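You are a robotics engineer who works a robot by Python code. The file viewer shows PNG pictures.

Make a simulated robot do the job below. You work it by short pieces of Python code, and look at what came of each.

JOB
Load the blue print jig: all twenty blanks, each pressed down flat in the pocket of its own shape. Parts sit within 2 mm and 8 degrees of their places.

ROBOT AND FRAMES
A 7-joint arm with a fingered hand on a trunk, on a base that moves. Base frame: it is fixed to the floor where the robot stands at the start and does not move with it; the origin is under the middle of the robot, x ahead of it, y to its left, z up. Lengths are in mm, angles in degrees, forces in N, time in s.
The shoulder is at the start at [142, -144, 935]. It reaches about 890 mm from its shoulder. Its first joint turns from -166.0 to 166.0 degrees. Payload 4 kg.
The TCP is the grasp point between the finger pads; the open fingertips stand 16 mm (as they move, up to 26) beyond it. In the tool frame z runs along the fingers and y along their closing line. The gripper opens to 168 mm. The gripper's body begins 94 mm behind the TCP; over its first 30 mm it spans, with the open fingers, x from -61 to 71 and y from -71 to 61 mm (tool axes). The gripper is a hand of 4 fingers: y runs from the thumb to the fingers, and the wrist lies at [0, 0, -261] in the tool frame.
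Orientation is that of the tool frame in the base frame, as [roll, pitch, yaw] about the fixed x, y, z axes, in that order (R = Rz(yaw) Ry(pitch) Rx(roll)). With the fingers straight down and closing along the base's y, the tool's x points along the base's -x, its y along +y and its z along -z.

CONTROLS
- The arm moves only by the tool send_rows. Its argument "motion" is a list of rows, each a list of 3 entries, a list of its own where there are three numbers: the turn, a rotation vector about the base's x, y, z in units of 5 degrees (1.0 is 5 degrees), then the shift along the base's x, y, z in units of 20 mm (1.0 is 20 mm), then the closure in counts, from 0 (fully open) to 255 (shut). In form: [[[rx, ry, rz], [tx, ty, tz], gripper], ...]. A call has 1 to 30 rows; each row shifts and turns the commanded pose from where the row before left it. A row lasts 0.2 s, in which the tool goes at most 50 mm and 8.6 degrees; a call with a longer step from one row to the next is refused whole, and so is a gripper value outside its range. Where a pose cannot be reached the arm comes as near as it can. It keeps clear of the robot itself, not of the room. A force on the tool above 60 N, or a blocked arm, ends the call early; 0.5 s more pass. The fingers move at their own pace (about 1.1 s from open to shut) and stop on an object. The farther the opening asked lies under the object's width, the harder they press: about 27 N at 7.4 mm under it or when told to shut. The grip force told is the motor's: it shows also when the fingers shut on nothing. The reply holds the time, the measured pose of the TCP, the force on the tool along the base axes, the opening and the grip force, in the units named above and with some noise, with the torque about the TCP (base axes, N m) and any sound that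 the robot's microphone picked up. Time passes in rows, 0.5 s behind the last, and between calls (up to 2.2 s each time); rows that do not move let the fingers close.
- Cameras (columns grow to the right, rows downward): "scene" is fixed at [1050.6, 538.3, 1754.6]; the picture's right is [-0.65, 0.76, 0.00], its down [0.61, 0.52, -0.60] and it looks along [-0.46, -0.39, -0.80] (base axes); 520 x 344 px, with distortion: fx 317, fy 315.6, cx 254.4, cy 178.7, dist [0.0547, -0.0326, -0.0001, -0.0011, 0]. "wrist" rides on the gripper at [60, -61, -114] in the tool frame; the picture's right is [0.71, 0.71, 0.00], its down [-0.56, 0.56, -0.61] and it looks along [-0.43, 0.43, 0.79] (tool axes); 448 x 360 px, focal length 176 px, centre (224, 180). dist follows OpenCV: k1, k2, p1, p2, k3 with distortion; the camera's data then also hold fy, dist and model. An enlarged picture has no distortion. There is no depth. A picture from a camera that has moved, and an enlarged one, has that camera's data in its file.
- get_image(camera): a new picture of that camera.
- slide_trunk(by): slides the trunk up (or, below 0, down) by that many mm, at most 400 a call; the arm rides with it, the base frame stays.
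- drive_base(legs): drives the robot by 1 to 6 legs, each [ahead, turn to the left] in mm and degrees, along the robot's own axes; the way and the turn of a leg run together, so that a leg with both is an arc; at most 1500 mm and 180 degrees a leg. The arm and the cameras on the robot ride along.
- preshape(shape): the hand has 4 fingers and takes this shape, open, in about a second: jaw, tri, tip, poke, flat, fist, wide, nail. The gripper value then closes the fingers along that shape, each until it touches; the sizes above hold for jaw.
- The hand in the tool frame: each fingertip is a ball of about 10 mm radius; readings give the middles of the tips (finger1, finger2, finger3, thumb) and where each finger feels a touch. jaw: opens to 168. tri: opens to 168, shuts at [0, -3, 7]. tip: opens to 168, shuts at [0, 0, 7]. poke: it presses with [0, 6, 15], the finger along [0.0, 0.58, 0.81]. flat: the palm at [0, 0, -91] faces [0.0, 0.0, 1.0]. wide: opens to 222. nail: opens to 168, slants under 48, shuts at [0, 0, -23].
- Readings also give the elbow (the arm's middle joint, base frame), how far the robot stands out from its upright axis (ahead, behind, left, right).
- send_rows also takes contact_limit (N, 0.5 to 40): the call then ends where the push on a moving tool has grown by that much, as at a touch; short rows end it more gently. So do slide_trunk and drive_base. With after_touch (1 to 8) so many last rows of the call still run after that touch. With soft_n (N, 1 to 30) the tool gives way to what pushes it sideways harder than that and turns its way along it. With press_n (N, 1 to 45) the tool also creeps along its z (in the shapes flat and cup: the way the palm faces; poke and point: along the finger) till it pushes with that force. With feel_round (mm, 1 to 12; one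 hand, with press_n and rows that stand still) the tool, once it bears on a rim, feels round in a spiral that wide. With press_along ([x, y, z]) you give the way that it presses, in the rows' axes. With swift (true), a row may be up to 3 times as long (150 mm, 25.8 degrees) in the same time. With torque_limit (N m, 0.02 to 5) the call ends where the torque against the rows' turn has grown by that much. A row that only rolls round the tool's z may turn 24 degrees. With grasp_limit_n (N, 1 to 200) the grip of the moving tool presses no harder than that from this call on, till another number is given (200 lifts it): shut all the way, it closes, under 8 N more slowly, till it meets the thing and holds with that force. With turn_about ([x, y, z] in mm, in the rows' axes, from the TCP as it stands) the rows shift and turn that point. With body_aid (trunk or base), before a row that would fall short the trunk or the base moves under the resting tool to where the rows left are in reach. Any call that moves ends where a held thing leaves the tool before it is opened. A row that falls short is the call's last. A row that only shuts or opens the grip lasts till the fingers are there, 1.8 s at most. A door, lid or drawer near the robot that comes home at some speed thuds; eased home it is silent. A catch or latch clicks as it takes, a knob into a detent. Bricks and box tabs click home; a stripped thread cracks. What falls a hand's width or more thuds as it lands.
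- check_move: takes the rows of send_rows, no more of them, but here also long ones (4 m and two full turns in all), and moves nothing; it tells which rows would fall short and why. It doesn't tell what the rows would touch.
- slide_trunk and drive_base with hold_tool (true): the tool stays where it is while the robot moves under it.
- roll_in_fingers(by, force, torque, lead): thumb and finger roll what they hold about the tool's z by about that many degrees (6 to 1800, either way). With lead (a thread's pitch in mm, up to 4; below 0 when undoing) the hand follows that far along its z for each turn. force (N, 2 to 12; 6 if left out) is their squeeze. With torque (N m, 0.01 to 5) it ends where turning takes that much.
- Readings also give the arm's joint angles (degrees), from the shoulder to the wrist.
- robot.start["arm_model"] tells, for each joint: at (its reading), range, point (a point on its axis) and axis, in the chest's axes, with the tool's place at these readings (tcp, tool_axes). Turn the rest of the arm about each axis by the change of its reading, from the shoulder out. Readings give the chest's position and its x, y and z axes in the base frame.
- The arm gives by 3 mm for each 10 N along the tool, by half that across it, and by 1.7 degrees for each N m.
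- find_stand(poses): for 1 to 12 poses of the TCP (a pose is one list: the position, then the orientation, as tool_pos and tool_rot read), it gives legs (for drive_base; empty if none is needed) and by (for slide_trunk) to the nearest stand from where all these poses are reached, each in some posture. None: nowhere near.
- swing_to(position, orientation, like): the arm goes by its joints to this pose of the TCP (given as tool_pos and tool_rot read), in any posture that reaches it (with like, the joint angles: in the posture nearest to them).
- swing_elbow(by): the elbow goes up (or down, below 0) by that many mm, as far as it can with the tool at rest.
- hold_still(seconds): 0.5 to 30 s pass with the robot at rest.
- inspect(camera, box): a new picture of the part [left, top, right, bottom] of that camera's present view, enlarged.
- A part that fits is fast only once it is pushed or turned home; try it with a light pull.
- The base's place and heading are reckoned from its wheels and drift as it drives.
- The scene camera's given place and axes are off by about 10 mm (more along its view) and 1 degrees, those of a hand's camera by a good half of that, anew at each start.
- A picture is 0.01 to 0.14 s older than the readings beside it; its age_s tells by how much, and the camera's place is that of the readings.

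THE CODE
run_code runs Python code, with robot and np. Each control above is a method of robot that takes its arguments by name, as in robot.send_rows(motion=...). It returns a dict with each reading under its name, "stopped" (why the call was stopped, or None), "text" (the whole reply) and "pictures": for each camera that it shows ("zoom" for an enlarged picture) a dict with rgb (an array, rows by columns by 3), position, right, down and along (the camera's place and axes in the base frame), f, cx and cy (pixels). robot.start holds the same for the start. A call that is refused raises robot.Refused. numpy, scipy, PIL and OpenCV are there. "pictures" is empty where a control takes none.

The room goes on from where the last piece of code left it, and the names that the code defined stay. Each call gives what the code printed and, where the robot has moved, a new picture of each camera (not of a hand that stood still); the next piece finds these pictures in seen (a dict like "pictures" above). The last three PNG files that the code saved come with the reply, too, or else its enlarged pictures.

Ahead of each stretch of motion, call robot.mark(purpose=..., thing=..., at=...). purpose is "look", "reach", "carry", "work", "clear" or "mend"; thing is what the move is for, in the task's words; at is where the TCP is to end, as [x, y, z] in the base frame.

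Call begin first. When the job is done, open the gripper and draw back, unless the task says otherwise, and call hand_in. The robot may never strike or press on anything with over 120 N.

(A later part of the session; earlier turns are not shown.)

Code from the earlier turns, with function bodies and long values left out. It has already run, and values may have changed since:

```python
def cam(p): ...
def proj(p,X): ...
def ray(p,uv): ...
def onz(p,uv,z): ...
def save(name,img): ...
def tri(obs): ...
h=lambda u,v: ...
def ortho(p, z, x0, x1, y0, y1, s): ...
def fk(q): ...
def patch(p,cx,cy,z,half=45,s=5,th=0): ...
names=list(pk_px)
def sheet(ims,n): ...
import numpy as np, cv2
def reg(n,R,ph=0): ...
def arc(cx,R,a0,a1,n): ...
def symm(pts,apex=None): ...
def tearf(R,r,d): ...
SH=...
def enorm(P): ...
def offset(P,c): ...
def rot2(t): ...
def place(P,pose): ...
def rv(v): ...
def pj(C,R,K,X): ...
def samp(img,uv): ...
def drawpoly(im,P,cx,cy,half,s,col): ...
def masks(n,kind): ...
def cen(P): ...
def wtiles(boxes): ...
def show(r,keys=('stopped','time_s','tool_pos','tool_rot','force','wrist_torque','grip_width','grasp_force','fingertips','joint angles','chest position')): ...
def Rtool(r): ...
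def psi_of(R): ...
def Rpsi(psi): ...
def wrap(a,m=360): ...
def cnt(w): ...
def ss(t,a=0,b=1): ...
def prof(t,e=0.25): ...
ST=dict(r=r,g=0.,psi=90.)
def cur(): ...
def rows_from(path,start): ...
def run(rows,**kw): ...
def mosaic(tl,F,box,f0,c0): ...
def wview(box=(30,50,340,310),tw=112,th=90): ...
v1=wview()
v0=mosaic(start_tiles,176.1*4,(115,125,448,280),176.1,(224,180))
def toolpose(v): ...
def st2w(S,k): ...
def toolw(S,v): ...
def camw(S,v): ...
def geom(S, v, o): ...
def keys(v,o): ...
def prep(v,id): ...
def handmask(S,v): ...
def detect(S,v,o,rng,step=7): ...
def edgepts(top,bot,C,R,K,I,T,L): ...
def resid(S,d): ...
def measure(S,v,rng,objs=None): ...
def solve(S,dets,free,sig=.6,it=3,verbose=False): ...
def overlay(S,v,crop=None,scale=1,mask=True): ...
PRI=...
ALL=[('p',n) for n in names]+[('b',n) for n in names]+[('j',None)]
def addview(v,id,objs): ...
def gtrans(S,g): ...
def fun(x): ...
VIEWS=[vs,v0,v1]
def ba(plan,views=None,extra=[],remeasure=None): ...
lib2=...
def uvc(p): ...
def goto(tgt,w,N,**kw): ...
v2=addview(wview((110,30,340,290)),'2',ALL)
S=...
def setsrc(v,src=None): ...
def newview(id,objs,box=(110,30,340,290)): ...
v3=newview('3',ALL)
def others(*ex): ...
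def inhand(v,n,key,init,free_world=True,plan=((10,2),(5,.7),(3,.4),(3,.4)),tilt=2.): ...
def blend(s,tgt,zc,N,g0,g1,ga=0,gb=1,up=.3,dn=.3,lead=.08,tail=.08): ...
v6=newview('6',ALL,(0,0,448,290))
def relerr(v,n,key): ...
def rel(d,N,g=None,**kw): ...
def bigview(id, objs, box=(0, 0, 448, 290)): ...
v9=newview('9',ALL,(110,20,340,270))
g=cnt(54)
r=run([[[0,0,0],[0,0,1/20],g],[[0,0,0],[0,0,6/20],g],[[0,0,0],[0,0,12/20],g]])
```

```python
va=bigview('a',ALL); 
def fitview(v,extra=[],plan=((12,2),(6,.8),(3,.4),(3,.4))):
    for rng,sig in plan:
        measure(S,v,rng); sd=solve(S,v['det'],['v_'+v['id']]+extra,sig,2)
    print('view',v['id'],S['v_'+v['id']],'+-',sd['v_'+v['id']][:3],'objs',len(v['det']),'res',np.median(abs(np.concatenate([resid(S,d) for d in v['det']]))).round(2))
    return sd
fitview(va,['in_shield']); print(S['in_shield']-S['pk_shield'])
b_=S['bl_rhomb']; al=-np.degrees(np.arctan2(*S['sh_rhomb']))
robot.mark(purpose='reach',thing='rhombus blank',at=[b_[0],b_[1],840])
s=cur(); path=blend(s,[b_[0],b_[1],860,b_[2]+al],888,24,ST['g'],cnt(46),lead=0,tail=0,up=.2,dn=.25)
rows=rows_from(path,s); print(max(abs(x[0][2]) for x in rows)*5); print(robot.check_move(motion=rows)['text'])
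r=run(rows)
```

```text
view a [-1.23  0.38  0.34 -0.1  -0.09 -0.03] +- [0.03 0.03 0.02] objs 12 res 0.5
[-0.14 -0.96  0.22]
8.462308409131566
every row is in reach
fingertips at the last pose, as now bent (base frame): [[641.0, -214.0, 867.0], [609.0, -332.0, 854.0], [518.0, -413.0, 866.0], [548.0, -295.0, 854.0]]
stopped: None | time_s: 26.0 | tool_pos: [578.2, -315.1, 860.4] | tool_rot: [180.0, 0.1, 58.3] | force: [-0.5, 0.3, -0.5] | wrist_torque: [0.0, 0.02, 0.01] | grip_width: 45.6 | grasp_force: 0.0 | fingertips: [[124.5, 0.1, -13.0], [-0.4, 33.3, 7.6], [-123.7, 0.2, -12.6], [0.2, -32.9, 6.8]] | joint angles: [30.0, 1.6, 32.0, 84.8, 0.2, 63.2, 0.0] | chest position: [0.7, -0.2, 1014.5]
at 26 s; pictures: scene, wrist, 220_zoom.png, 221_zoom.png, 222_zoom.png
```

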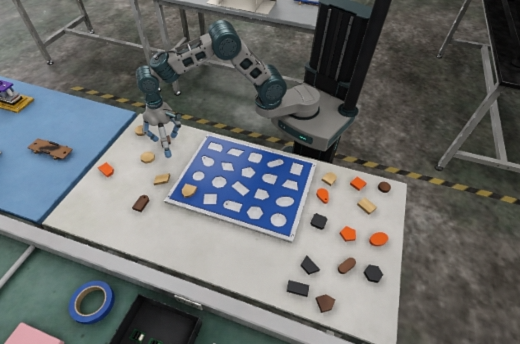

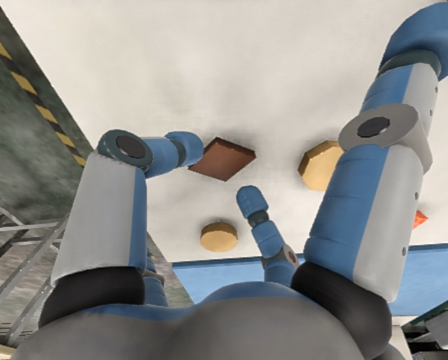

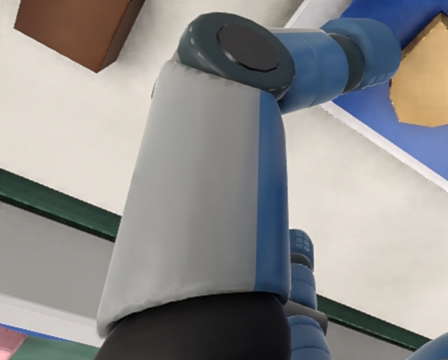

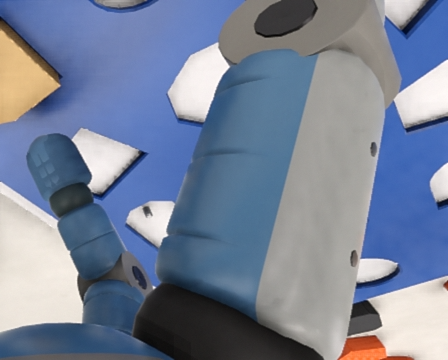

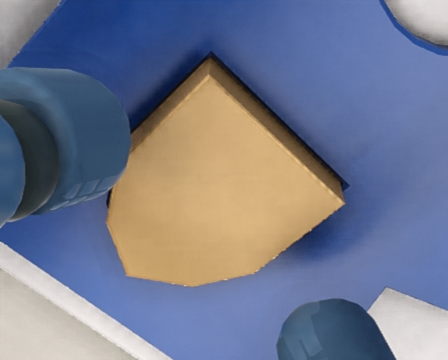

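```python
lib2=lib2.replace("elif kind=='i': P=place(P,S['in_'+n]); a,b=zj-D+T,zj",
"""elif kind=='i':
            e=S['in_'+n]; P=place(P,[0,0,e[2]]); Rl=rv([e[4],e[5],0]); f=lambda z:np.c_[P,np.full(len(P),z)]@Rl.T+[e[0],e[1],zj-D+T+e[3]]
            return f(0),f(D-T)""")
lib2=lib2.replace("else: opts=([(1,4)]+([(0,5)] if wall>9 else [])) if face[i] else [(0,4)]","else: opts=(([(1,4)] if kind!='i' else [])+([(0,5)] if wall>(9 if kind!='i' else 5) else [])) if face[i] else [(0,4)]")
exec(lib2)
def sview(id,box):
    tw,th=86,57; nx=max(1,int(np.ceil((box[2]-box[0]-8)/(tw-8))));ny=max(1,int(np.ceil((box[3]-box[1]-8)/(th-8))))
    tl=[robot.inspect(camera='scene',box=[int(x),int(y),int(x+tw),int(y+th)])['pictures']['zoom'] for y in np.linspace(box[1],box[3]-th,ny).round() for x in np.linspace(box[0],box[2]-tw,nx).round()]
    M=mosaic(tl,1920,box,317,(254.4,178.7)); M.update(kind='s'); return addview(M,id,ALL)
def newin(n):
    S['in_'+n]=np.r_[S['pk_'+n],0,0,0]; PRI['in_'+n]=(S['in_'+n].copy(),[3,3,3 if n[:4]!='circ' else .01,2,3,3])
newin('shield')
s1=sview('s1',(160,165,246,222))
for rng in (6,3,3):
    measure(S,s1,rng); measure(S,va,rng*2); sd=solve(S,[d for v in (s1,va) for d in v['det'] if d['o'][0]=='i'],['in_shield'],.4,2)
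print(S['in_shield']-np.r_[S['pk_shield'],0,0,0],sd)
print([(d['o'],np.median(abs(resid(S,d))).round(2)) for d in va['det']]);print([(d['o'],np.median(abs(resid(S,d))).round(2)) for d in s1['det']])
save('a.png',overlay(S,s1,(90,70,290,230),5)); save('b.png',overlay(S,va,(700,440,1100,780),2.5))
vb=newview('b',ALL,(110,20,448,270)); fitview(vb)
VIEWS.append(vb); sd=ba([(4,.5),(3,.4)]); print(S['bl_rhomb'],toolw(S,vb)[0],vb['tool'],vb['tpc'][0])
```

```text
[ 0.13 -0.47 -0.02 -0.53 -0.26  0.06] {'in_shield': array([0.11, 0.12, 0.27, 0.12, 0.48, 0.38])}
[(('p', 'tear'), np.float64(0.74)), (('p', 'rhomb'), np.float64(0.26)), (('p', 'pent'), np.float64(0.4)), (('p', 'arch'), np.float64(0.42)), (('p', 'circS'), np.float64(0.51)), (('p', 'octa'), np.float64(0.54)), (('p', 'square'), np.float64(1.1)), (('p', 'tag'), np.float64(0.45)), (('b', 'para'), np.float64(0.6)), (('b', 'tag'), np.float64(0.5)), (('j', None), np.float64(0.22)), (('i', 'shield'), np.float64(0.11))]
[(('p', 'tear'), np.float64(0.17)), (('p', 'rhomb'), np.float64(0.2)), (('p', 'pent'), np.float64(0.2)), (('p', 'circS'), np.float64(0.09)), (('p', 'octa'), np.float64(0.13)), (('p', 'rectL'), np.float64(0.09)), (('p', 'square'), np.float64(0.21)), (('p', 'tag'), np.float64(0.23)), (('b', 'para'), np.float64(0.23)), (('j', None), np.float64(0.11)), (('i', 'shield'), np.float64(0.11))]
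view b [ 0.81  1.3  -0.04  0.06 -0.    0.01] +- [0.08 0.08 0.13] objs 3 res 0.28
n 4482 med|r| 0.15 p90 0.71 step 0.028
n 4508 med|r| 0.148 p90 0.68 step 0.023
z [820.14  13.21 839.98   3.43   0.52] +- [0.24 0.1  0.25 0.06 0.04]
sc [12.16 11.41 16.13 -0.76 -0.97  0.15] +- [1.5  1.43 1.43 0.03 0.06 0.06]
he [ 2.51  0.08  2.04 -0.07 -0.21 -0.08] +- [0.16 0.17 0.26 0.03 0.06 0.07]
bs [ 0.13 -0.52] +- [0.04 0.23]
bw [ 0.2  -0.76] +- [0.05 0.23]
jig [527.25  68.08  20.67] +- [0.48 0.5  0.08]
jsz [335.6  440.47] +- [0.49 0.65]
0 [-0.15 -0.11 -0.07 -0.02  0.01 -0.02] 19 0.13
1 [ 0.05  0.05 -0.26  0.02  0.04 -0.02] 17 0.21
2 [-0.3   0.22  0.36 -0.02  0.01  0.03] 8 0.22
3 [-0.22 -0.74  0.26  0.05 -0.02 -0.  ] 5 0.21
6 [ 0.02 -0.34 -0.53  0.   -0.02  0.  ] 15 0.2
b [ 0.58  0.9  -0.01  0.03  0.    0.  ] 3 0.23
[ 578.9  -315.68   24.62] [ 579.46 -313.8   859.95] [ 578.2 -315.1  860.4] [ 580.46 -313.75  858.93]
at 26 s; pictures: a.png, b.png
```

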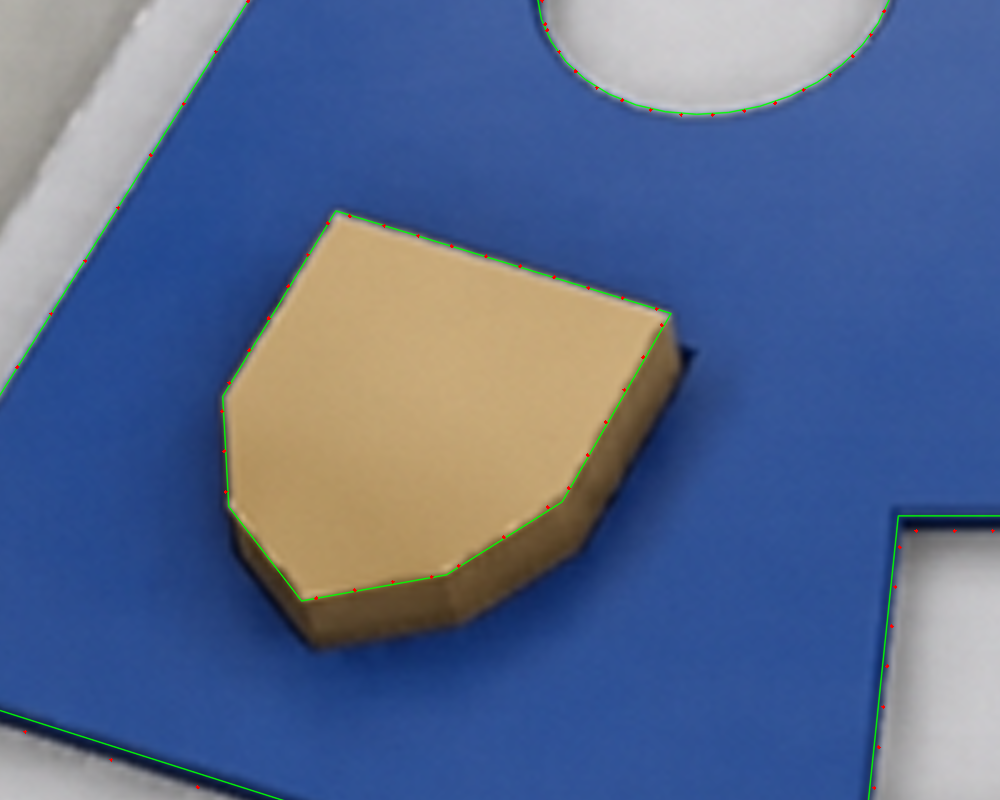

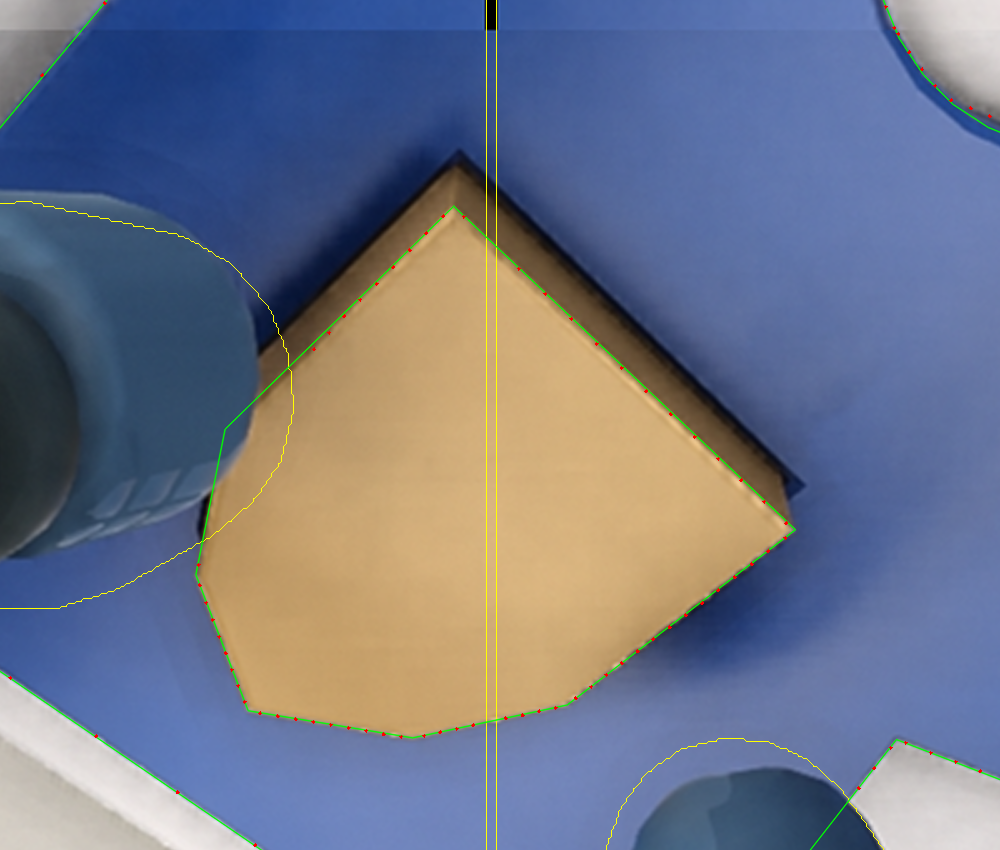

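```python
def down_close(d,w,N=4,**kw):
    t=prof(np.arange(1,N+1)/N); rows=rows_from(np.c_[np.outer(t,d),np.full(N,ST['g'])],np.zeros(4))
    return run(rows+[[[0,0,0],[0,0,0],cnt(w)]],**kw)
t_,R_=toolw(S,vb); b_=S['bl_rhomb']
r=down_close([b_[0]-t_[0],b_[1]-t_[1],841-t_[2],wrap(b_[2]+al-psi_of(R_))],33); print(r.get('touch'))
ALL.remove(('b','rhomb'))
vc=newview('c',ALL,(110,20,448,270)); inhand(vc,'rhomb','hc',[0,0,90-al,-7.7,0,0]); print(relerr(vc,'rhomb','hc'))
save('o.png',overlay(S,vc,(200,280,700,740),2))
```

```text
stopped: None | time_s: 28.0 | tool_pos: [578.4, -315.1, 841.7] | tool_rot: [180.0, 0.1, 58.4] | force: [0.6, -0.4, 1.4] | wrist_torque: [0.01, -0.01, 0.03] | grip_width: 35.3 | grasp_force: 7.2 | fingertips: [[120.5, 0.4, -10.2], [-0.4, 25.9, 6.0], [-122.8, 0.0, -10.7], [-0.3, -24.6, 5.9]] | joint angles: [30.0, 1.7, 33.4, 86.6, 0.2, 60.1, -0.2] | chest position: [0.8, -0.3, 1014.5]
[None, [-0.1, 18.2, 6.4], None, [0.4, -17.7, 6.5]]
hc [  1.12   1.13 146.39  -7.23  -0.22  -0.03] +- [0.14 0.23 0.51 0.3  0.65 0.56] n 52 res 0.08 view [-0.05  0.95 -0.13 -0.05  0.03  0.09]
(array([ 578.42, -315.59,   24.69]), array([820.61, 820.84, 820.87, 820.64]))
at 28 s; pictures: scene, wrist, o.png
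```

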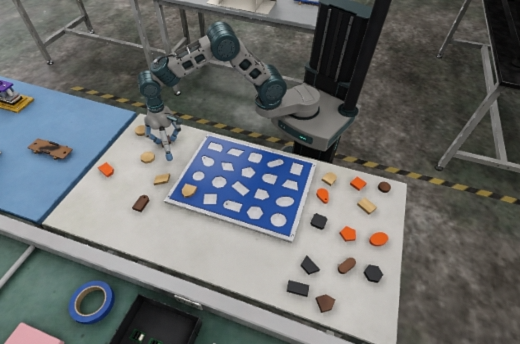

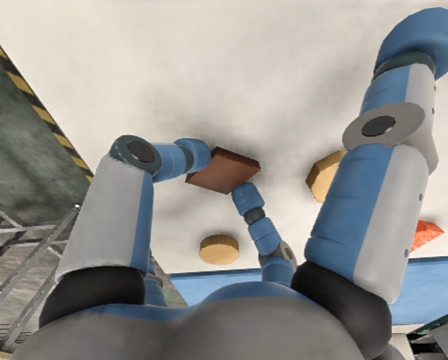

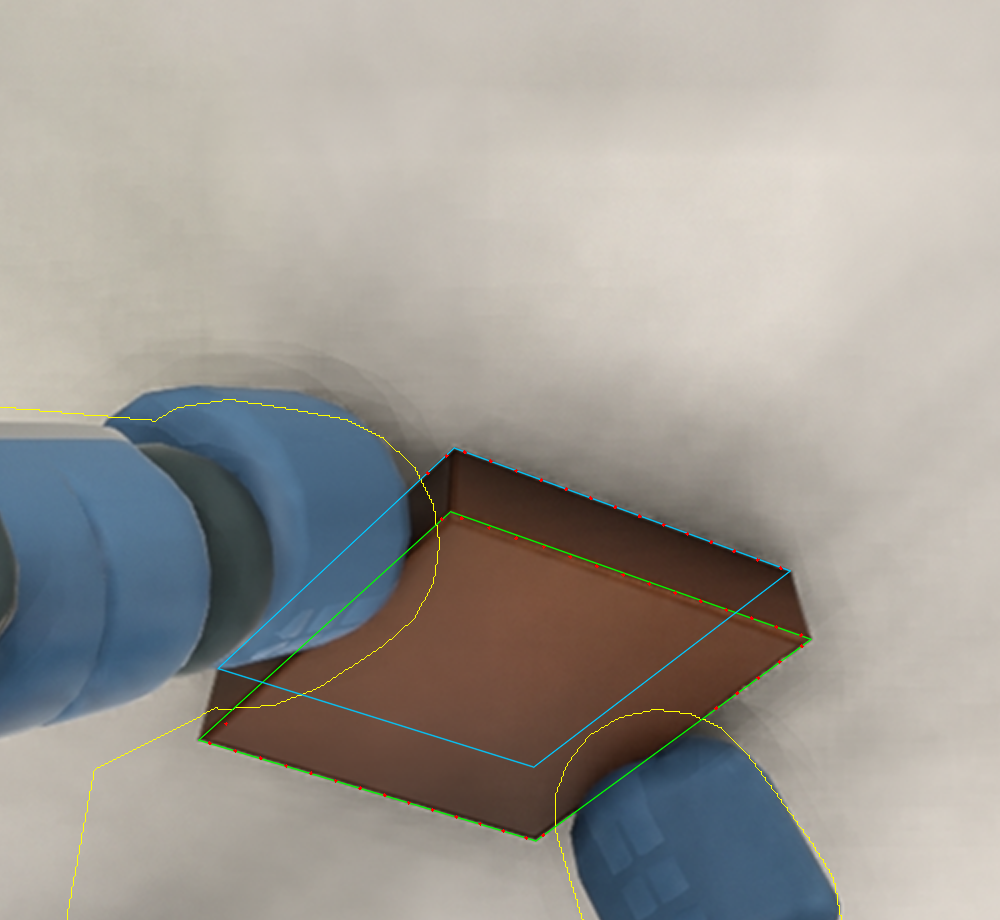

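```python
def inhand2(v,n,key,init,sg,plan=((10,2),(5,.7),(3,.4),(3,.4))):
    S[key]=np.array(init,float); sg=list(sg)
    if n[:4]=='circ': sg[2]=.01
    PRI[key]=(np.array(init,float),sg)
    v['objs']=[o for o in v['objs'] if o[0]!='h']+[('h',n,key)]
    for rng,sig in plan:
        measure(S,v,rng); sd=solve(S,v['det'],[key,'v_'+v['id']],sig,2)
    d=[d for d in v['det'] if d['o'][0]=='h']; w=[resid(S,d) for d in v['det'] if d['o'][0]!='h']
    print(key,S[key],'+-',sd[key],'n',len(d[0]['I']) if d else 0,'res',np.median(abs(resid(S,d[0]))).round(2) if d else None,'| view',S['v_'+v['id']][:3],'+-',sd['v_'+v['id']][:3],len(w),np.median(abs(np.concatenate(w))).round(2) if w else None)
def held_target(n,key,symd,zb):
    # TCP pose that puts the held blank over its pocket with its underside at zb
    e=S[key]; pk=S['pk_'+n]; psi=pk[2]+symd-e[2]+90; s=cur()
    xy=pk[:2]-rot2(np.radians(psi-90))@e[:2]
    return np.array([*xy,zb+S['z'][1]-e[3],psi])
zt,T=S['z'][:2]
inhand2(vc,'rhomb','hc',np.r_[S['hc'][:3],zt+T-toolw(S,vc)[0][2],0,0],[5,5,10,.2,.3,.3])
tg=held_target('rhomb','hc',0,845); print(tg)
robot.mark(purpose='carry',thing='rhombus blank',at=[tg[0],tg[1],857])
s=cur(); path=blend(s,tg,886,18,ST['g'],ST['g'],lead=.1,tail=.08,up=.3,dn=.25); print(path.round(1)[[0,1,2,3,4,-5,-4,-3,-2,-1]])
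r=run(rows_from(path,s)); print(r.get('touch'))
```

```text
hc [  1.3    1.43 146.63  -7.67   0.01  -0.09] +- [0.1  0.15 0.27 0.17 0.28 0.26] n 53 res 0.22 | view [-0.05  0.95 -0.13] +- [0.1  0.11 0.15] 3 0.33
[517.54 -24.48 865.88  33.98]
[[ 578.4 -315.1  848.5  -31.6  204.9]
 [ 578.4 -315.   859.7  -31.6  204.9]
 [ 577.4 -310.5  871.4  -30.6  204.9]
 [ 575.2 -299.7  880.7  -28.1  204.9]
 [ 571.6 -282.6  885.6  -24.3  204.9]
 [ 521.9  -45.3  885.5   29.3  204.9]
 [ 519.2  -32.2  882.1   32.2  204.9]
 [ 517.8  -25.5  876.2   33.8  204.9]
 [ 517.5  -24.5  869.9   34.   204.9]
 [ 517.5  -24.5  865.9   34.   204.9]]
stopped: None | time_s: 32.2 | tool_pos: [519.6, -24.5, 865.7] | tool_rot: [179.9, -0.2, 124.1] | force: [0.1, 1.2, 0.4] | wrist_torque: [0.03, -0.03, 0.0] | grip_width: 34.1 | grasp_force: 2.9 | fingertips: [[117.5, -0.2, -7.4], [0.0, 26.5, 6.8], [-115.2, -0.3, -6.8], [-0.4, -24.6, 6.9]] | joint angles: [17.9, -22.7, 3.9, 124.1, -0.4, 52.2, -29.1] | chest position: [0.7, -0.2, 1014.9]
[None, [0.0, 18.4, 7.2], None, [0.3, -18.4, 6.5]]
at 32 s; pictures: scene, wrist
```

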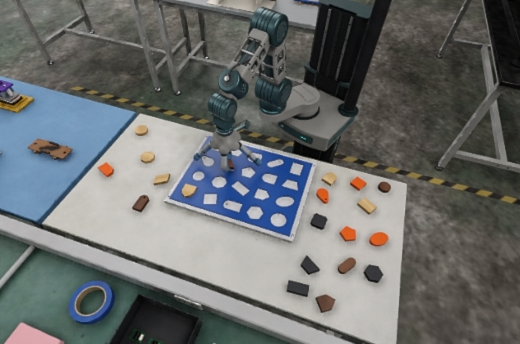

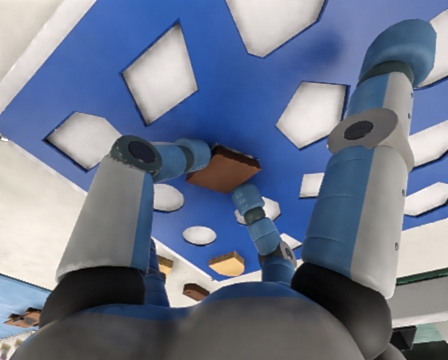

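```python
vd=newview('d',ALL,(0,0,448,290)); inhand2(vd,'rhomb','hd',S['hc'],[5,5,10,2,2,2])
print(relerr(vd,'rhomb','hd'),S['pk_rhomb'],toolw(S,vd)[0],vd['tool'],vd['tpc'][0])
save('o.png',overlay(S,vd))
```

```text
hd [  1.16   1.26 146.46  -8.14  -0.35  -0.12] +- [0.15 0.39 0.6  0.44 0.75 0.77] n 48 res 0.15 | view [-1.5   0.6   0.07] +- [0.02 0.02 0.03] 16 0.48
(array([518.8 , -23.84,  90.59]), array([844.32, 844.47, 844.37, 844.22])) [519.46 -24.76  90.62] [517.2  -23.61 865.7 ] [519.6 -24.5 865.7] [516.59 -23.53 865.46]
at 32 s; pictures: o.png
```

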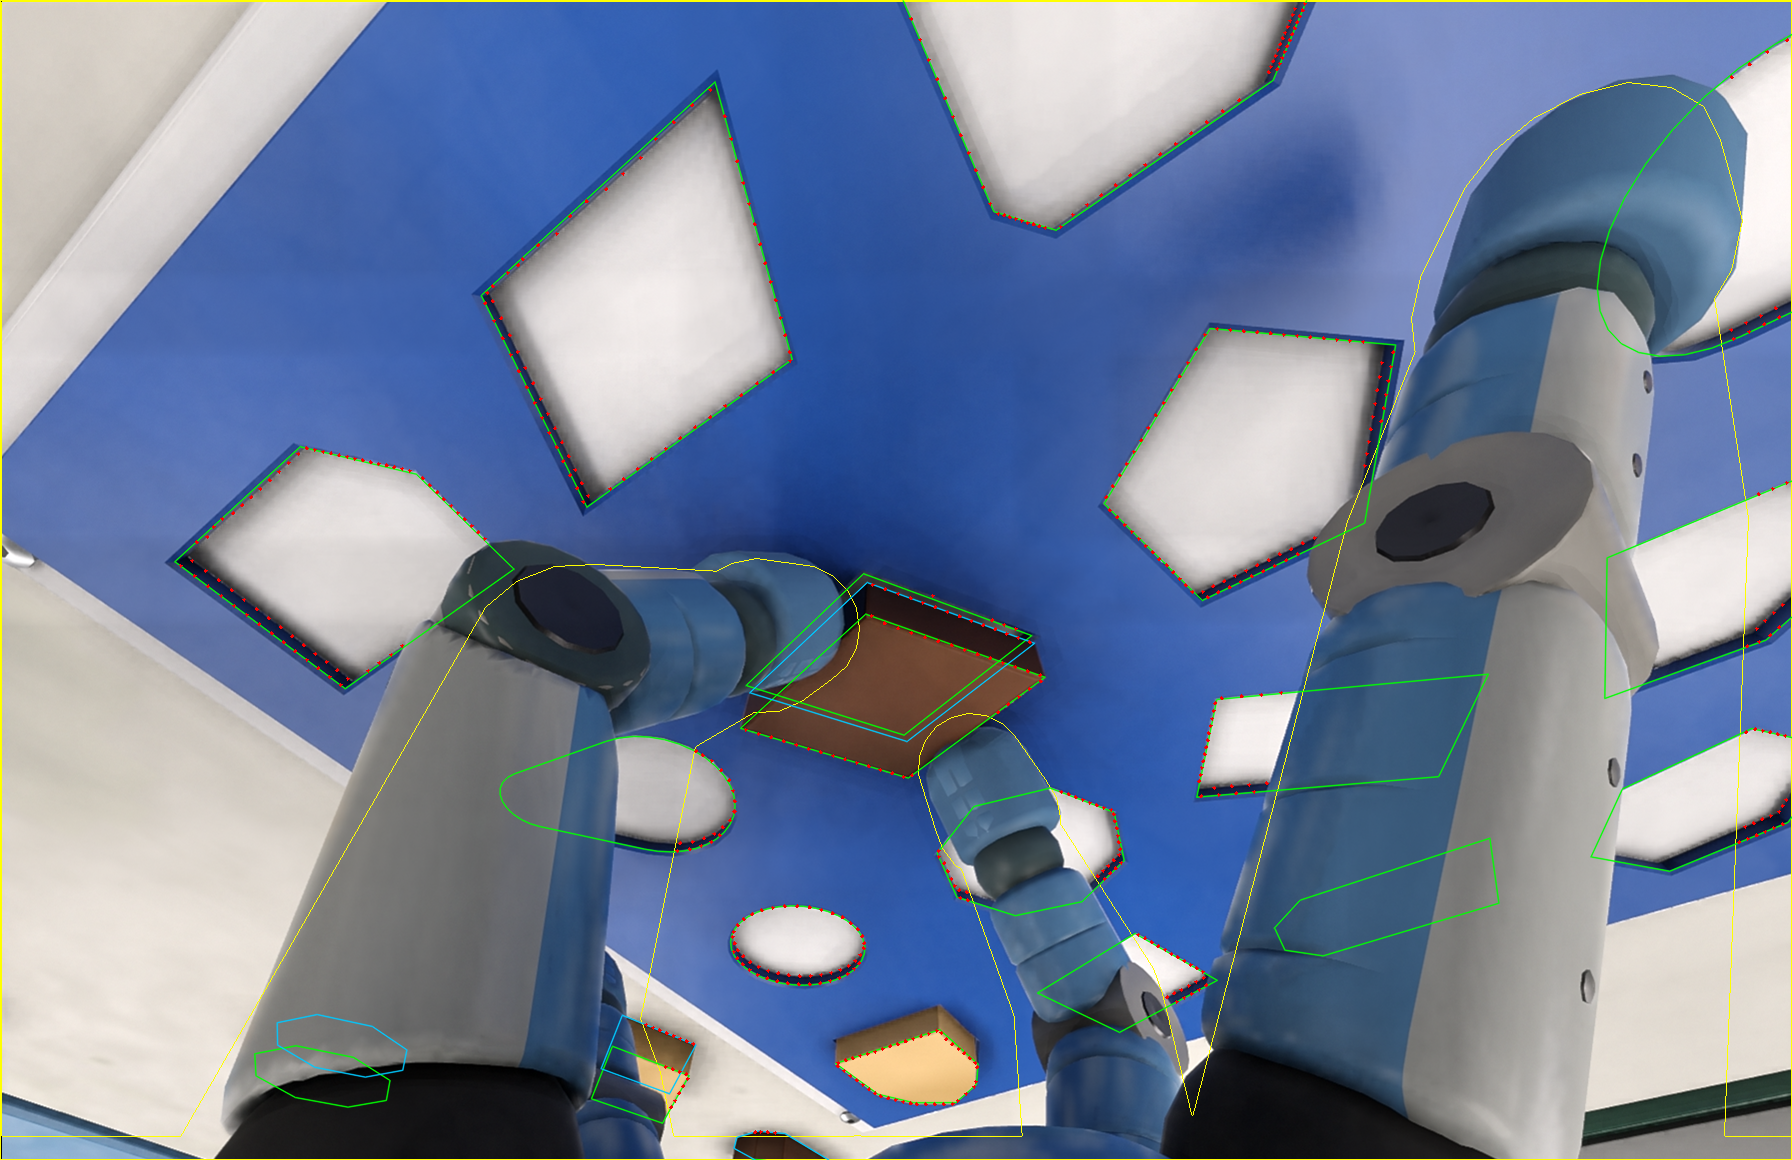

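```python
lib2=lib2.replace("if kind=='p': P=place(offset(P,c),S['pk_'+n]); a,b=zj,zj-D",
"""if kind=='p':
            cw,chh=S['ch']; P2=place(offset(P,c+cw),S['pk_'+n]); P=place(offset(P,c),S['pk_'+n]); f=lambda Q,z:np.c_[Q,np.full(len(Q),z)]
            return f(P,zj-chh),np.vstack([f(P,zj-D),f(P2,zj)])""")
lib2=lib2.replace("G=np.stack([top,bot]);","G=np.vstack([top,bot]).reshape(-1,len(top),3);")
lib2=lib2.replace("if kind=='p': opts=[(0,0)] if face[i] else ([(1,1)]+([(0,2)] if wall>4 else []))",
"""if kind=='p':
            steep=(C[2]-top[i,2])*S['ch'][0]>((C[:2]-mid[i,:2])@N[i])*S['ch'][1]
            opts=[(0 if steep else 2,0)] if face[i] else [(1,1)]""")
lib2=lib2.replace("k=['z']+(","k=['z']+(['ch'] if o[0]=='p' else [])+(")
exec(lib2)
S['ch']=np.array([.8,.8]); PRI['ch']=(S['ch'].copy(),[.15,.15])
def setsrc(v,src=None):
    t,Rt=toolpose(v); v['tpc']=(t,Rt); v['tp']=(0.5*t+0.5*v['tool'],Rt)
VSIG=[.8,.8,.6,.06,.06,.06]
for v in (v0,v1,v2,v3,v6,vb,vc,vd,va):
    old=v['tp'][0].copy(); setsrc(v); S['v_'+v['id']][:3]+=old-v['tp'][0]; PRI['v_'+v['id']]=(np.zeros(6),VSIG)
VIEWS.append(vd); v6['objs']=[o for o in v6['objs'] if o[0]!='h']
PRI['z']=(np.array([820,13,840,3.8,.5]),[.4,3,20,2,1])
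sd=ba([(5,.6),(3,.4),(3,.4)],extra=['ch','hd','in_shield'])
print(relerr(vd,'rhomb','hd'),S['pk_rhomb'],toolw(S,vd)[0])
for v in VIEWS[1:]: print(v['id'],toolw(S,v)[0]-v['tool'],toolw(S,v)[0]-v['tpc'][0])
print([(d['o'][1],np.median(abs(resid(S,d))).round(2)) for d in vd['det']])
```

```text
n 4597 med|r| 0.147 p90 0.65 step 0.178
n 4600 med|r| 0.135 p90 0.57 step 0.157
n 4601 med|r| 0.134 p90 0.56 step 0.101
z [820.02  13.1  840.42   4.02   0.62] +- [0.39 0.1  0.41 0.08 0.04]
sc [12.88 10.66 15.19 -0.79 -1.    0.13] +- [2.02 1.88 1.87 0.03 0.08 0.1 ]
he [ 2.78 -0.37  2.45 -0.02 -0.21 -0.11] +- [0.43 0.44 0.57 0.03 0.08 0.1 ]
bs [ 0.02 -0.53] +- [0.04 0.23]
bw [ 0.09 -0.79] +- [0.05 0.23]
jig [527.42  67.65  20.62] +- [0.72 0.66 0.12]
jsz [335.   440.13] +- [0.63 0.83]
ch [0.72 0.79] +- [0.09 0.08]
hd [  0.81   0.8  146.28  -8.24  -0.51  -0.24] +- [0.42 0.54 0.59 0.62 0.72 0.74]
in_shield [695.92 -48.84  20.57  -0.1   -0.22  -0.57] +- [1.8  0.62 0.78 0.83 0.54 0.42]
0 [ 0.13 -0.01 -0.15 -0.03 -0.01 -0.02] 19 0.14
1 [ 0.13  0.14 -0.23  0.02  0.02 -0.03] 17 0.14
2 [-0.11  0.82  0.21 -0.03 -0.    0.03] 8 0.14
3 [-0.08 -0.68  0.2   0.03 -0.    0.  ] 5 0.21
6 [ 0.04 -0.25 -0.48 -0.02 -0.03 -0.01] 14 0.16
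b [ 0.24 -0.07  0.28  0.03  0.   -0.  ] 3 0.21
d [-0.38  0.07  0.08  0.05 -0.04  0.03] 16 0.12
(array([518.73, -24.18,  90.4 ]), array([844.18, 844.46, 844.45, 844.17])) [519.56 -25.1   90.58] [517.71 -23.94 865.66]
0 [-0.32 -0.06 -0.8 ] [0.58 0.03 0.5 ]
1 [-0.4   0.33 -0.58] [ 0.67 -0.06  0.12]
2 [-1.   -0.23  0.56] [ 0.78  1.88 -0.14]
3 [-0.88 -0.35  0.43] [ 0.72 -1.   -0.02]
6 [ 0.3  -0.43 -0.52] [-0.22 -0.07 -0.43]
b [ 1.37  0.6  -0.45] [-0.89 -0.75  1.01]
d [-1.89  0.56 -0.04] [ 1.13 -0.42  0.2 ]
[('chamf', np.float64(0.15)), ('para', np.float64(0.06)), ('csq', np.float64(0.04)), ('tear', np.float64(0.4)), ('pent', np.float64(0.08)), ('arch', np.float64(0.15)), ('circS', np.float64(0.22)), ('octa', np.float64(0.23)), ('rectL', np.float64(0.11)), ('house', np.float64(0.24)), ('square', np.float64(0.08)), ('hexa', np.float64(0.39)), ('para', np.float64(0.21)), ('tag', np.float64(0.28)), ('shield', np.float64(0.12)), ('rhomb', np.float64(0.12))]
at 32 s; pictures: none, as the robot has not moved
```

```python
def insert(v,n,key,symd=0,lim=5,over=3.5):
    p,zb=relerr(v,n,key); pk=S['pk_'+n]; d=pk[:2]-p[:2]; dth=0 if n[:4]=='circ' else wrap(pk[2]+symd-p[2]); g=ST['g']
    drop=zb.mean()-(S['z'][2]-S['z'][3]); print('correction',d,round(dth,2),'drop',round(drop,2))
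    robot.mark(purpose='work',thing=NICE[n],at=[float(pk[0]),float(pk[1]),857])
    rows=[[[0,0,dth*f/5],[d[0]*f/20,d[1]*f/20,-1./20],g] for f in (.7,.3)]
    k=int(np.ceil((drop-2+over)/1.4)); rows+=[[[0,0,0],[0,0,-(drop-2+over)/k/20],g]]*k
    r=run(rows,contact_limit=lim); print(r.get('touch')); return r
NICE=dict(chamf='cut-corner blank',para='parallelogram blank',csq='chamfered square blank',stad='slot-shaped blank',rectS='short rectangle blank',tear='teardrop blank',rhomb='rhombus blank',pent='pentagon blank',arch='arch blank',trap='trapezoid blank',circS='small round blank',octa='octagon blank',rectL='long rectangle blank',house='house-shaped blank',oval='oval blank',shield='shield blank',square='square blank',tag='tag blank',hexa='hexagon blank',circL='large round blank')
r=insert(vd,'rhomb','hd')
ve=newview('e',ALL,(110,20,340,270)); inhand2(ve,'rhomb','he_',S['hd'],[5,5,10,2,2,2])
print(relerr(ve,'rhomb','he_'),S['pk_rhomb'],toolw(S,ve)[0])
save('o.png',overlay(S,ve,(200,280,700,740),2))
```

```text
correction [ 0.83 -0.92] 0.18 drop 7.91
stopped: stopped in row 9: the force on the tool changed by as much as was asked; the commanded pose now lies on the row's line, as far along as the tool got | time_s: 34.5 | tool_pos: [518.4, -26.6, 859.3] | tool_rot: [180.0, -0.2, 124.2] | force: [1.0, 1.2, 1.4] | wrist_torque: [0.0, -0.05, -0.03] | grip_width: 32.6 | grasp_force: 2.0 | fingertips: [[115.4, 0.0, -4.4], [0.0, 26.5, 6.8], [-119.0, -1.1, -8.1], [-0.4, -24.6, 6.9]] | joint angles: [18.0, -22.6, 4.9, 124.4, -0.3, 50.8, -29.3] | chest position: [0.7, -0.2, 1014.8]
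[None, [-0.8, 23.1, 10.6], None, [-0.1, -18.1, 8.0]]
he_ [  0.63   0.73 146.66  -7.61  -2.13  -0.26] +- [0.49 0.86 0.94 1.14 0.85 1.16] n 35 res 0.2 | view [0.54 0.57 0.11] +- [0.02 0.02 0.04] 11 0.14
(array([519.04, -25.03,  90.82]), array([837.51, 838.87, 838.89, 837.53])) [519.56 -25.1   90.58] [518.49 -24.66 858.91]
at 35 s; pictures: scene, wrist, o.png
```

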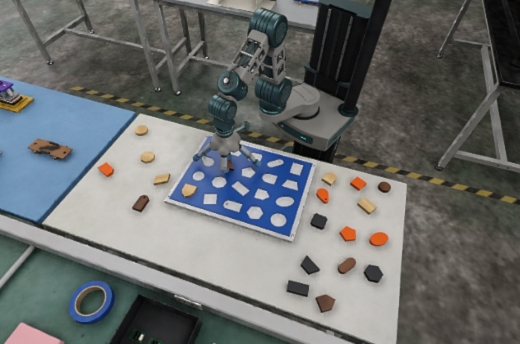

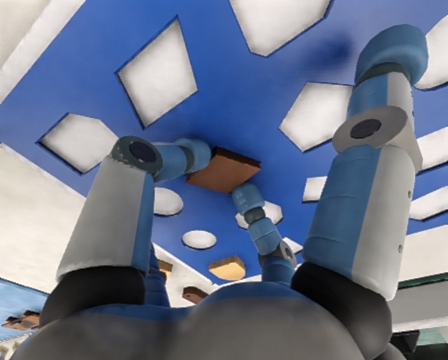

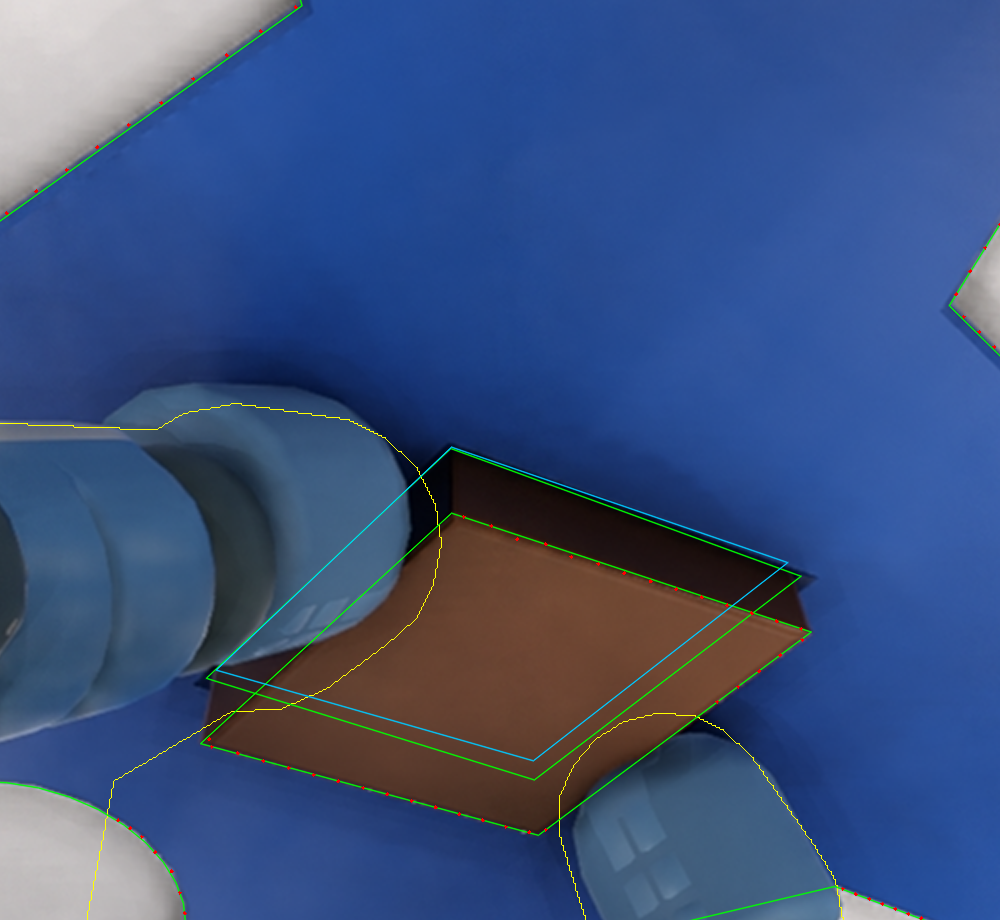

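```python
g=cnt(43)
r=run([[[0,0,0],[0,0,0],g],[[0,0,0],[0,0,5/20],g],[[0,0,0],[0,0,8/20],g]]); print(r.get('touch'))
newin('rhomb'); ALL.remove(('p','rhomb')); ALL.append(('i','rhomb'))
vf=newview('f',ALL,(110,20,340,270)); fitview(vf,['in_rhomb'])
print(S['in_rhomb']-np.r_[S['pk_rhomb'],0,0,0],toolw(S,vf)[0])
save('o.png',overlay(S,vf,(200,280,700,740),2))
```

```text
stopped: None | time_s: 36.3 | tool_pos: [518.1, -27.3, 870.7] | tool_rot: [180.0, -0.3, 124.2] | force: [0.1, 0.0, 0.7] | wrist_torque: [0.0, -0.01, -0.02] | grip_width: 43.5 | grasp_force: 0.0 | fingertips: [[122.6, -0.1, -10.7], [0.2, 31.2, 7.2], [-123.0, 0.7, -12.4], [0.8, -31.1, 7.0]] | joint angles: [18.1, -22.5, 3.3, 123.6, -0.4, 53.2, -29.4] | chest position: [0.8, -0.2, 1014.9]
None
view f [-0.33  1.46  0.13 -0.   -0.06 -0.07] +- [0.02 0.03 0.04] objs 12 res 0.12
[-0.65 -0.1   0.52 -0.13  0.23 -0.06] [517.73 -25.35 870.72]
at 36 s; pictures: scene, wrist, o.png
```

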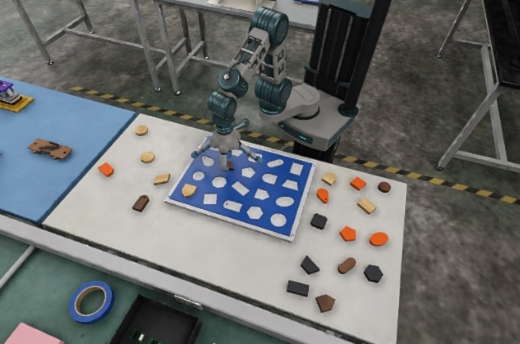

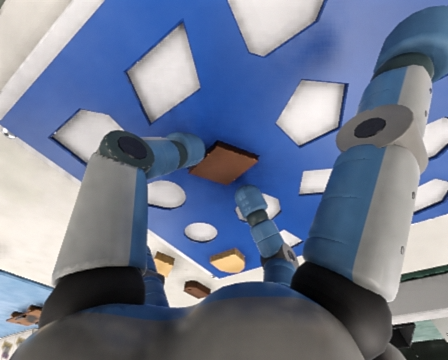

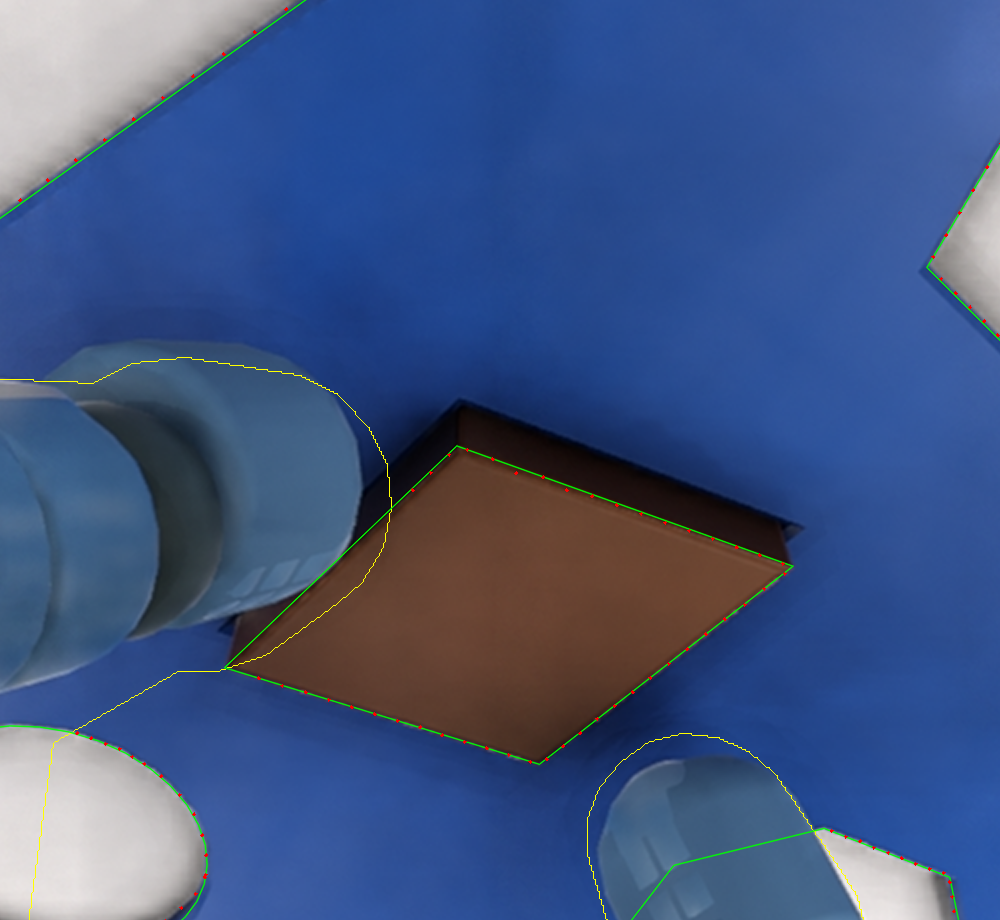

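```python
g=cnt(5)
robot.mark(purpose='work',thing=NICE['rhomb'],at=[*S['pk_rhomb'][:2],866])
r=run([[[0,0,0],[.5/20,0,0],g],[[0,0,0],[.5/20,0,0],g]]+[[[0,0,0],[0,0,-1.6/20],g]]*8,contact_limit=12); print(r['text'])
```

```text
stopped: stopped in row 9: the force on the tool changed by as much as was asked; the commanded pose now lies on the row's line, as far along as the tool got | time_s: 39.4 | tool_pos: [517.9, -25.1, 867.7] | tool_rot: [180.0, -0.3, 124.2] | force: [0.9, 0.5, 0.6] | wrist_torque: [0.04, -0.01, 0.0] | grip_width: 6.8 | grasp_force: 0.1 | fingertips: [[123.7, 0.0, -12.0], [0.2, 12.1, 5.7], [-123.9, 0.6, -11.9], [0.0, -12.1, 5.6]] | joint angles: [18.0, -22.4, 3.9, 123.6, -0.4, 52.7, -29.5] | chest position: [0.8, -0.2, 1014.8]
time_s: 39.4
tool_pos: [517.9, -25.1, 867.7]
tool_rot: [180.0, -0.3, 124.2]
force: [0.9, 0.5, 0.6]
wrist_torque: [0.04, -0.01, 0.0]
grip_width: 6.8
grasp_force: 0.1
shape: tip
fingertips: [[123.7, 0.0, -12.0], [0.2, 12.1, 5.7], [-123.9, 0.6, -11.9], [0.0, -12.1, 5.6]]
touch: [-, [-4.1, 13.5, 17.5], -, [-3.1, -11.8, 17.7]]
joint angles: [18.0, -22.4, 3.9, 123.6, -0.4, 52.7, -29.5]
elbow: [269.8, -45.8, 1275.2]
joints allow a turn about the tool's z of: [220.0, -150.0]
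trunk travel left (down, up): [-499.0, 91.0]
robot x, y, heading: [-0.3, 2.4, 0.0]
stands out: [604.0, 255.0, 267.0, 267.0]
chest position: [0.8, -0.2, 1014.8]
chest axes: [[1.0, 0.0, -0.0001], [0.0, 1.0, 0.0], [0.0001, 0.0, 1.0]]
stopped in row 9: the force on the tool changed by as much as was asked; the commanded pose now lies on the row's line, as far along as the tool got
at 39 s; pictures: scene, wrist
```

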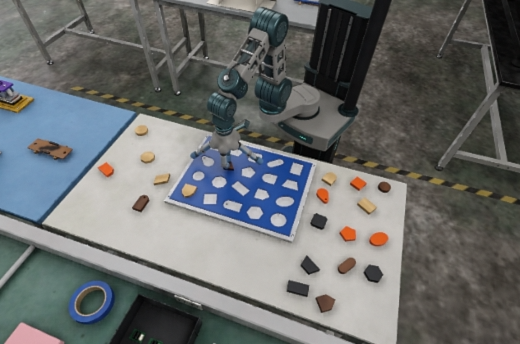

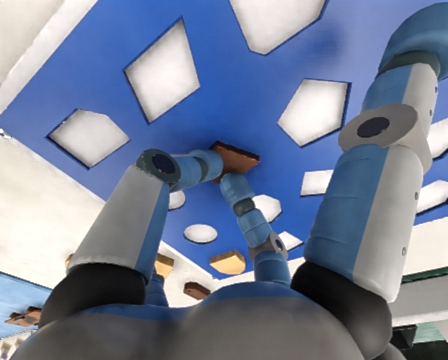

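```python
def shp(n): return SH[n][0](*S['sh_'+n])
def chord(P,g,a):
    d=np.array([np.cos(np.radians(a)),np.sin(np.radians(a))]); out=[]
    for sg in (1,-1):
        lo,hi=0,60
        for _ in range(25):
            m=(lo+hi)/2
            if -cv2.pointPolygonTest(P.astype(np.float32),tuple(map(float,g+sg*d*m)),True)<8: lo=m
            else: hi=m
        out.append(lo-8)
    return g+d*(out[0]-out[1])/2,out[0]+out[1]
l_,w_,s_=S['sh_para']; pa=np.degrees(np.arctan2(w_,s_))
OPT=dict(chamf=[(90,(-1,0))],para=[(90,(0,0)),(pa-90,(0,0))],csq=[(0,(0,0)),(90,(0,0))],stad=[(90,(0,0))],rectS=[(90,(0,0)),(0,(0,0))],
 tear=[(a,(1,0)) for a in (74,82,90,98,106)],pent=[(90+72*k,tuple(rot2(np.radians(72*k))@[-1.,0])) for k in range(5)],arch=[(90,(-1,0))],trap=[(90,(0,0))],
 circS=[(a,(0,0)) for a in range(0,180,15)],circL=[(a,(0,0)) for a in range(0,180,15)],octa=[(a,(0,0)) for a in (0,45,90,135)],rectL=[(90,(0,0))],house=[(90,(0,0))],oval=[(90,(0,0))],
 square=[(0,(0,0)),(90,(0,0))],tag=[(90,(0,0))],hexa=[(a,(0,0)) for a in (30,90,150)])
SYM=dict(chamf=360,para=180,csq=90,stad=180,rectS=180,tear=360,pent=72,arch=360,trap=360,circS=15,circL=15,octa=45,rectL=180,house=360,oval=180,square=90,tag=360,hexa=60)
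def dist(P,q): return -cv2.pointPolygonTest(P.astype(np.float32),(float(q[0]),float(q[1])),True)
def uvec(a): return np.array([np.cos(np.radians(a)),np.sin(np.radians(a))])
JB=place(np.array([[-1,-1],[1,-1],[1,1],[-1,1.]])*(S['jsz']/2+[5,16]),S['jig'])
def options(n,J1,loaded,ontable):
    out=[]; b=S['bl_'+n]; pk=S['pk_'+n]; P=shp(n)
    NB=[place(shp(m),S['pk_'+m]) for m in loaded]; TB=[place(shp(m),S['bl_'+m]) for m in ontable if m!=n]+[JB]
    for a,g in OPT[n]:
        g,w=chord(P,np.array(g,float),a); gp=place(g[None],b)[0]
        c1=min(dist(Q,gp+sg*uvec(b[2]+a)*(w/2+14))-12 for Q in TB for sg in (1,-1))
        c2=min(dist(JB,gp+sg*uvec(b[2]+a+90)*rr)-11 for sg in (1,-1) for rr in (114,124))
        for sy in np.arange(0,360,SYM[n]):
            gq=place(g[None],pk+[0,0,sy])[0]
            c3=min(dist(Q,gq+sg*uvec(pk[2]+sy+a)*(w/2+11))-12 for Q in NB for sg in (1,-1))
            d1=np.degrees(np.arctan2(*(gp-J1)[::-1]));d2=np.degrees(np.arctan2(*(gq-J1)[::-1]))
            for fl in (0,180):
                p1=d1+wrap(b[2]+a+fl-d1);p2=d2+wrap(pk[2]+sy+a+fl-d2)
                if max(abs(p1-d1),abs(p2-d2))>150: continue
                out.append(dict(n=n,a=a+fl,g=g,w=w,sy=float(sy),p1=p1,p2=p2,gp=gp,gq=gq,c=(round(c1,1),round(c2,1),round(c3,1))))
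    return out
def plan(order,J1s,psi0,loaded,ontable):
    loaded=list(loaded);ontable=list(ontable); best=[(0,psi0,[])]
    rc=lambda d:abs(d)*.3+max(0,abs(d)-80)
    for n in order:
        nb=[]
        for o in options(n,np.array(J1s[n]),loaded,ontable):
            own=rc(o['p2']-o['p1'])+sum(60*max(0,m-c) for c,m in zip(o['c'],(4,2,5)))+o['w']*.5
            c,_,L=min(((c+rc(o['p1']-p),p,L) for c,p,L in best),key=lambda x:x[0]); nb.append((c+own,o['p2'],L+[o]))
        best=nb; loaded.append(n); ontable.remove(n)
    return min(best,key=lambda x:x[0])
LOADED=['shield','rhomb']; TABLE=[n for n in names if n not in LOADED]
G0=['tear','arch','csq','square','circS','rectS','pent','oval'];GB=['stad','trap','hexa','rectL','house'];GA=['circL','octa','para','tag','chamf']
J1s={**{n:(60,0) for n in G0},**{n:(105,160) for n in GB},**{n:(195,-190) for n in GA}}
c,_,PL=plan(G0+GB+GA,J1s,34,LOADED,TABLE); print(c)
for o in PL: print(o['n'],round(o['a']),round(o['w'],1),o['sy'],round(o['p1']),round(o['p2']),o['c'],o['g'])
```

```text
1880.146728429038
tear 74 41.5 0.0 128 -25 (4.8, 1.9, 12.1) [ 0.93 -0.26]
arch 90 42.0 0.0 -93 21 (17.6, 1.8, 127.0) [-1.  0.]
csq 90 47.8 0.0 104 111 (13.0, 39.6, 58.6) [0. 0.]
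square 90 43.0 0.0 83 131 (30.3, 97.8, 20.2) [0. 0.]
circS 135 42.7 0.0 135 135 (56.2, 217.6, 30.4) [0. 0.]
rectS 90 39.0 0.0 169 110 (74.9, 92.3, 53.8) [0. 0.]
pent 90 47.7 0.0 102 75 (20.6, 139.0, 21.2) [-1.  0.]
oval 90 41.8 0.0 62 51 (62.6, 157.9, 41.2) [0. 0.]
stad 90 28.0 0.0 76 61 (20.0, 153.5, 28.0) [0. 0.]
trap 270 35.9 0.0 167 21 (23.7, -11.7, 12.1) [0. 0.]
hexa 30 48.4 0.0 29 36 (117.7, 129.9, 60.4) [0. 0.]
rectL 90 32.0 180.0 26 -4 (45.0, 145.2, 21.0) [0. 0.]
house 270 42.0 0.0 56 21 (163.3, 219.0, 11.2) [0. 0.]
circL 15 51.8 0.0 15 15 (97.8, 132.5, 8.9) [0. 0.]
octa 0 50.0 315.0 6 -37 (85.2, 31.8, 13.6) [0. 0.]
para -19 47.0 180.0 -55 -89 (8.7, 30.6, 15.5) [0. 0.]
tag 90 33.9 0.0 -70 21 (44.4, 58.8, 18.4) [0. 0.]
chamf 270 36.9 0.0 -1 21 (248.4, 146.5, 20.0) [-1.  0.]
at 39 s; pictures: none, as the robot has not moved
```

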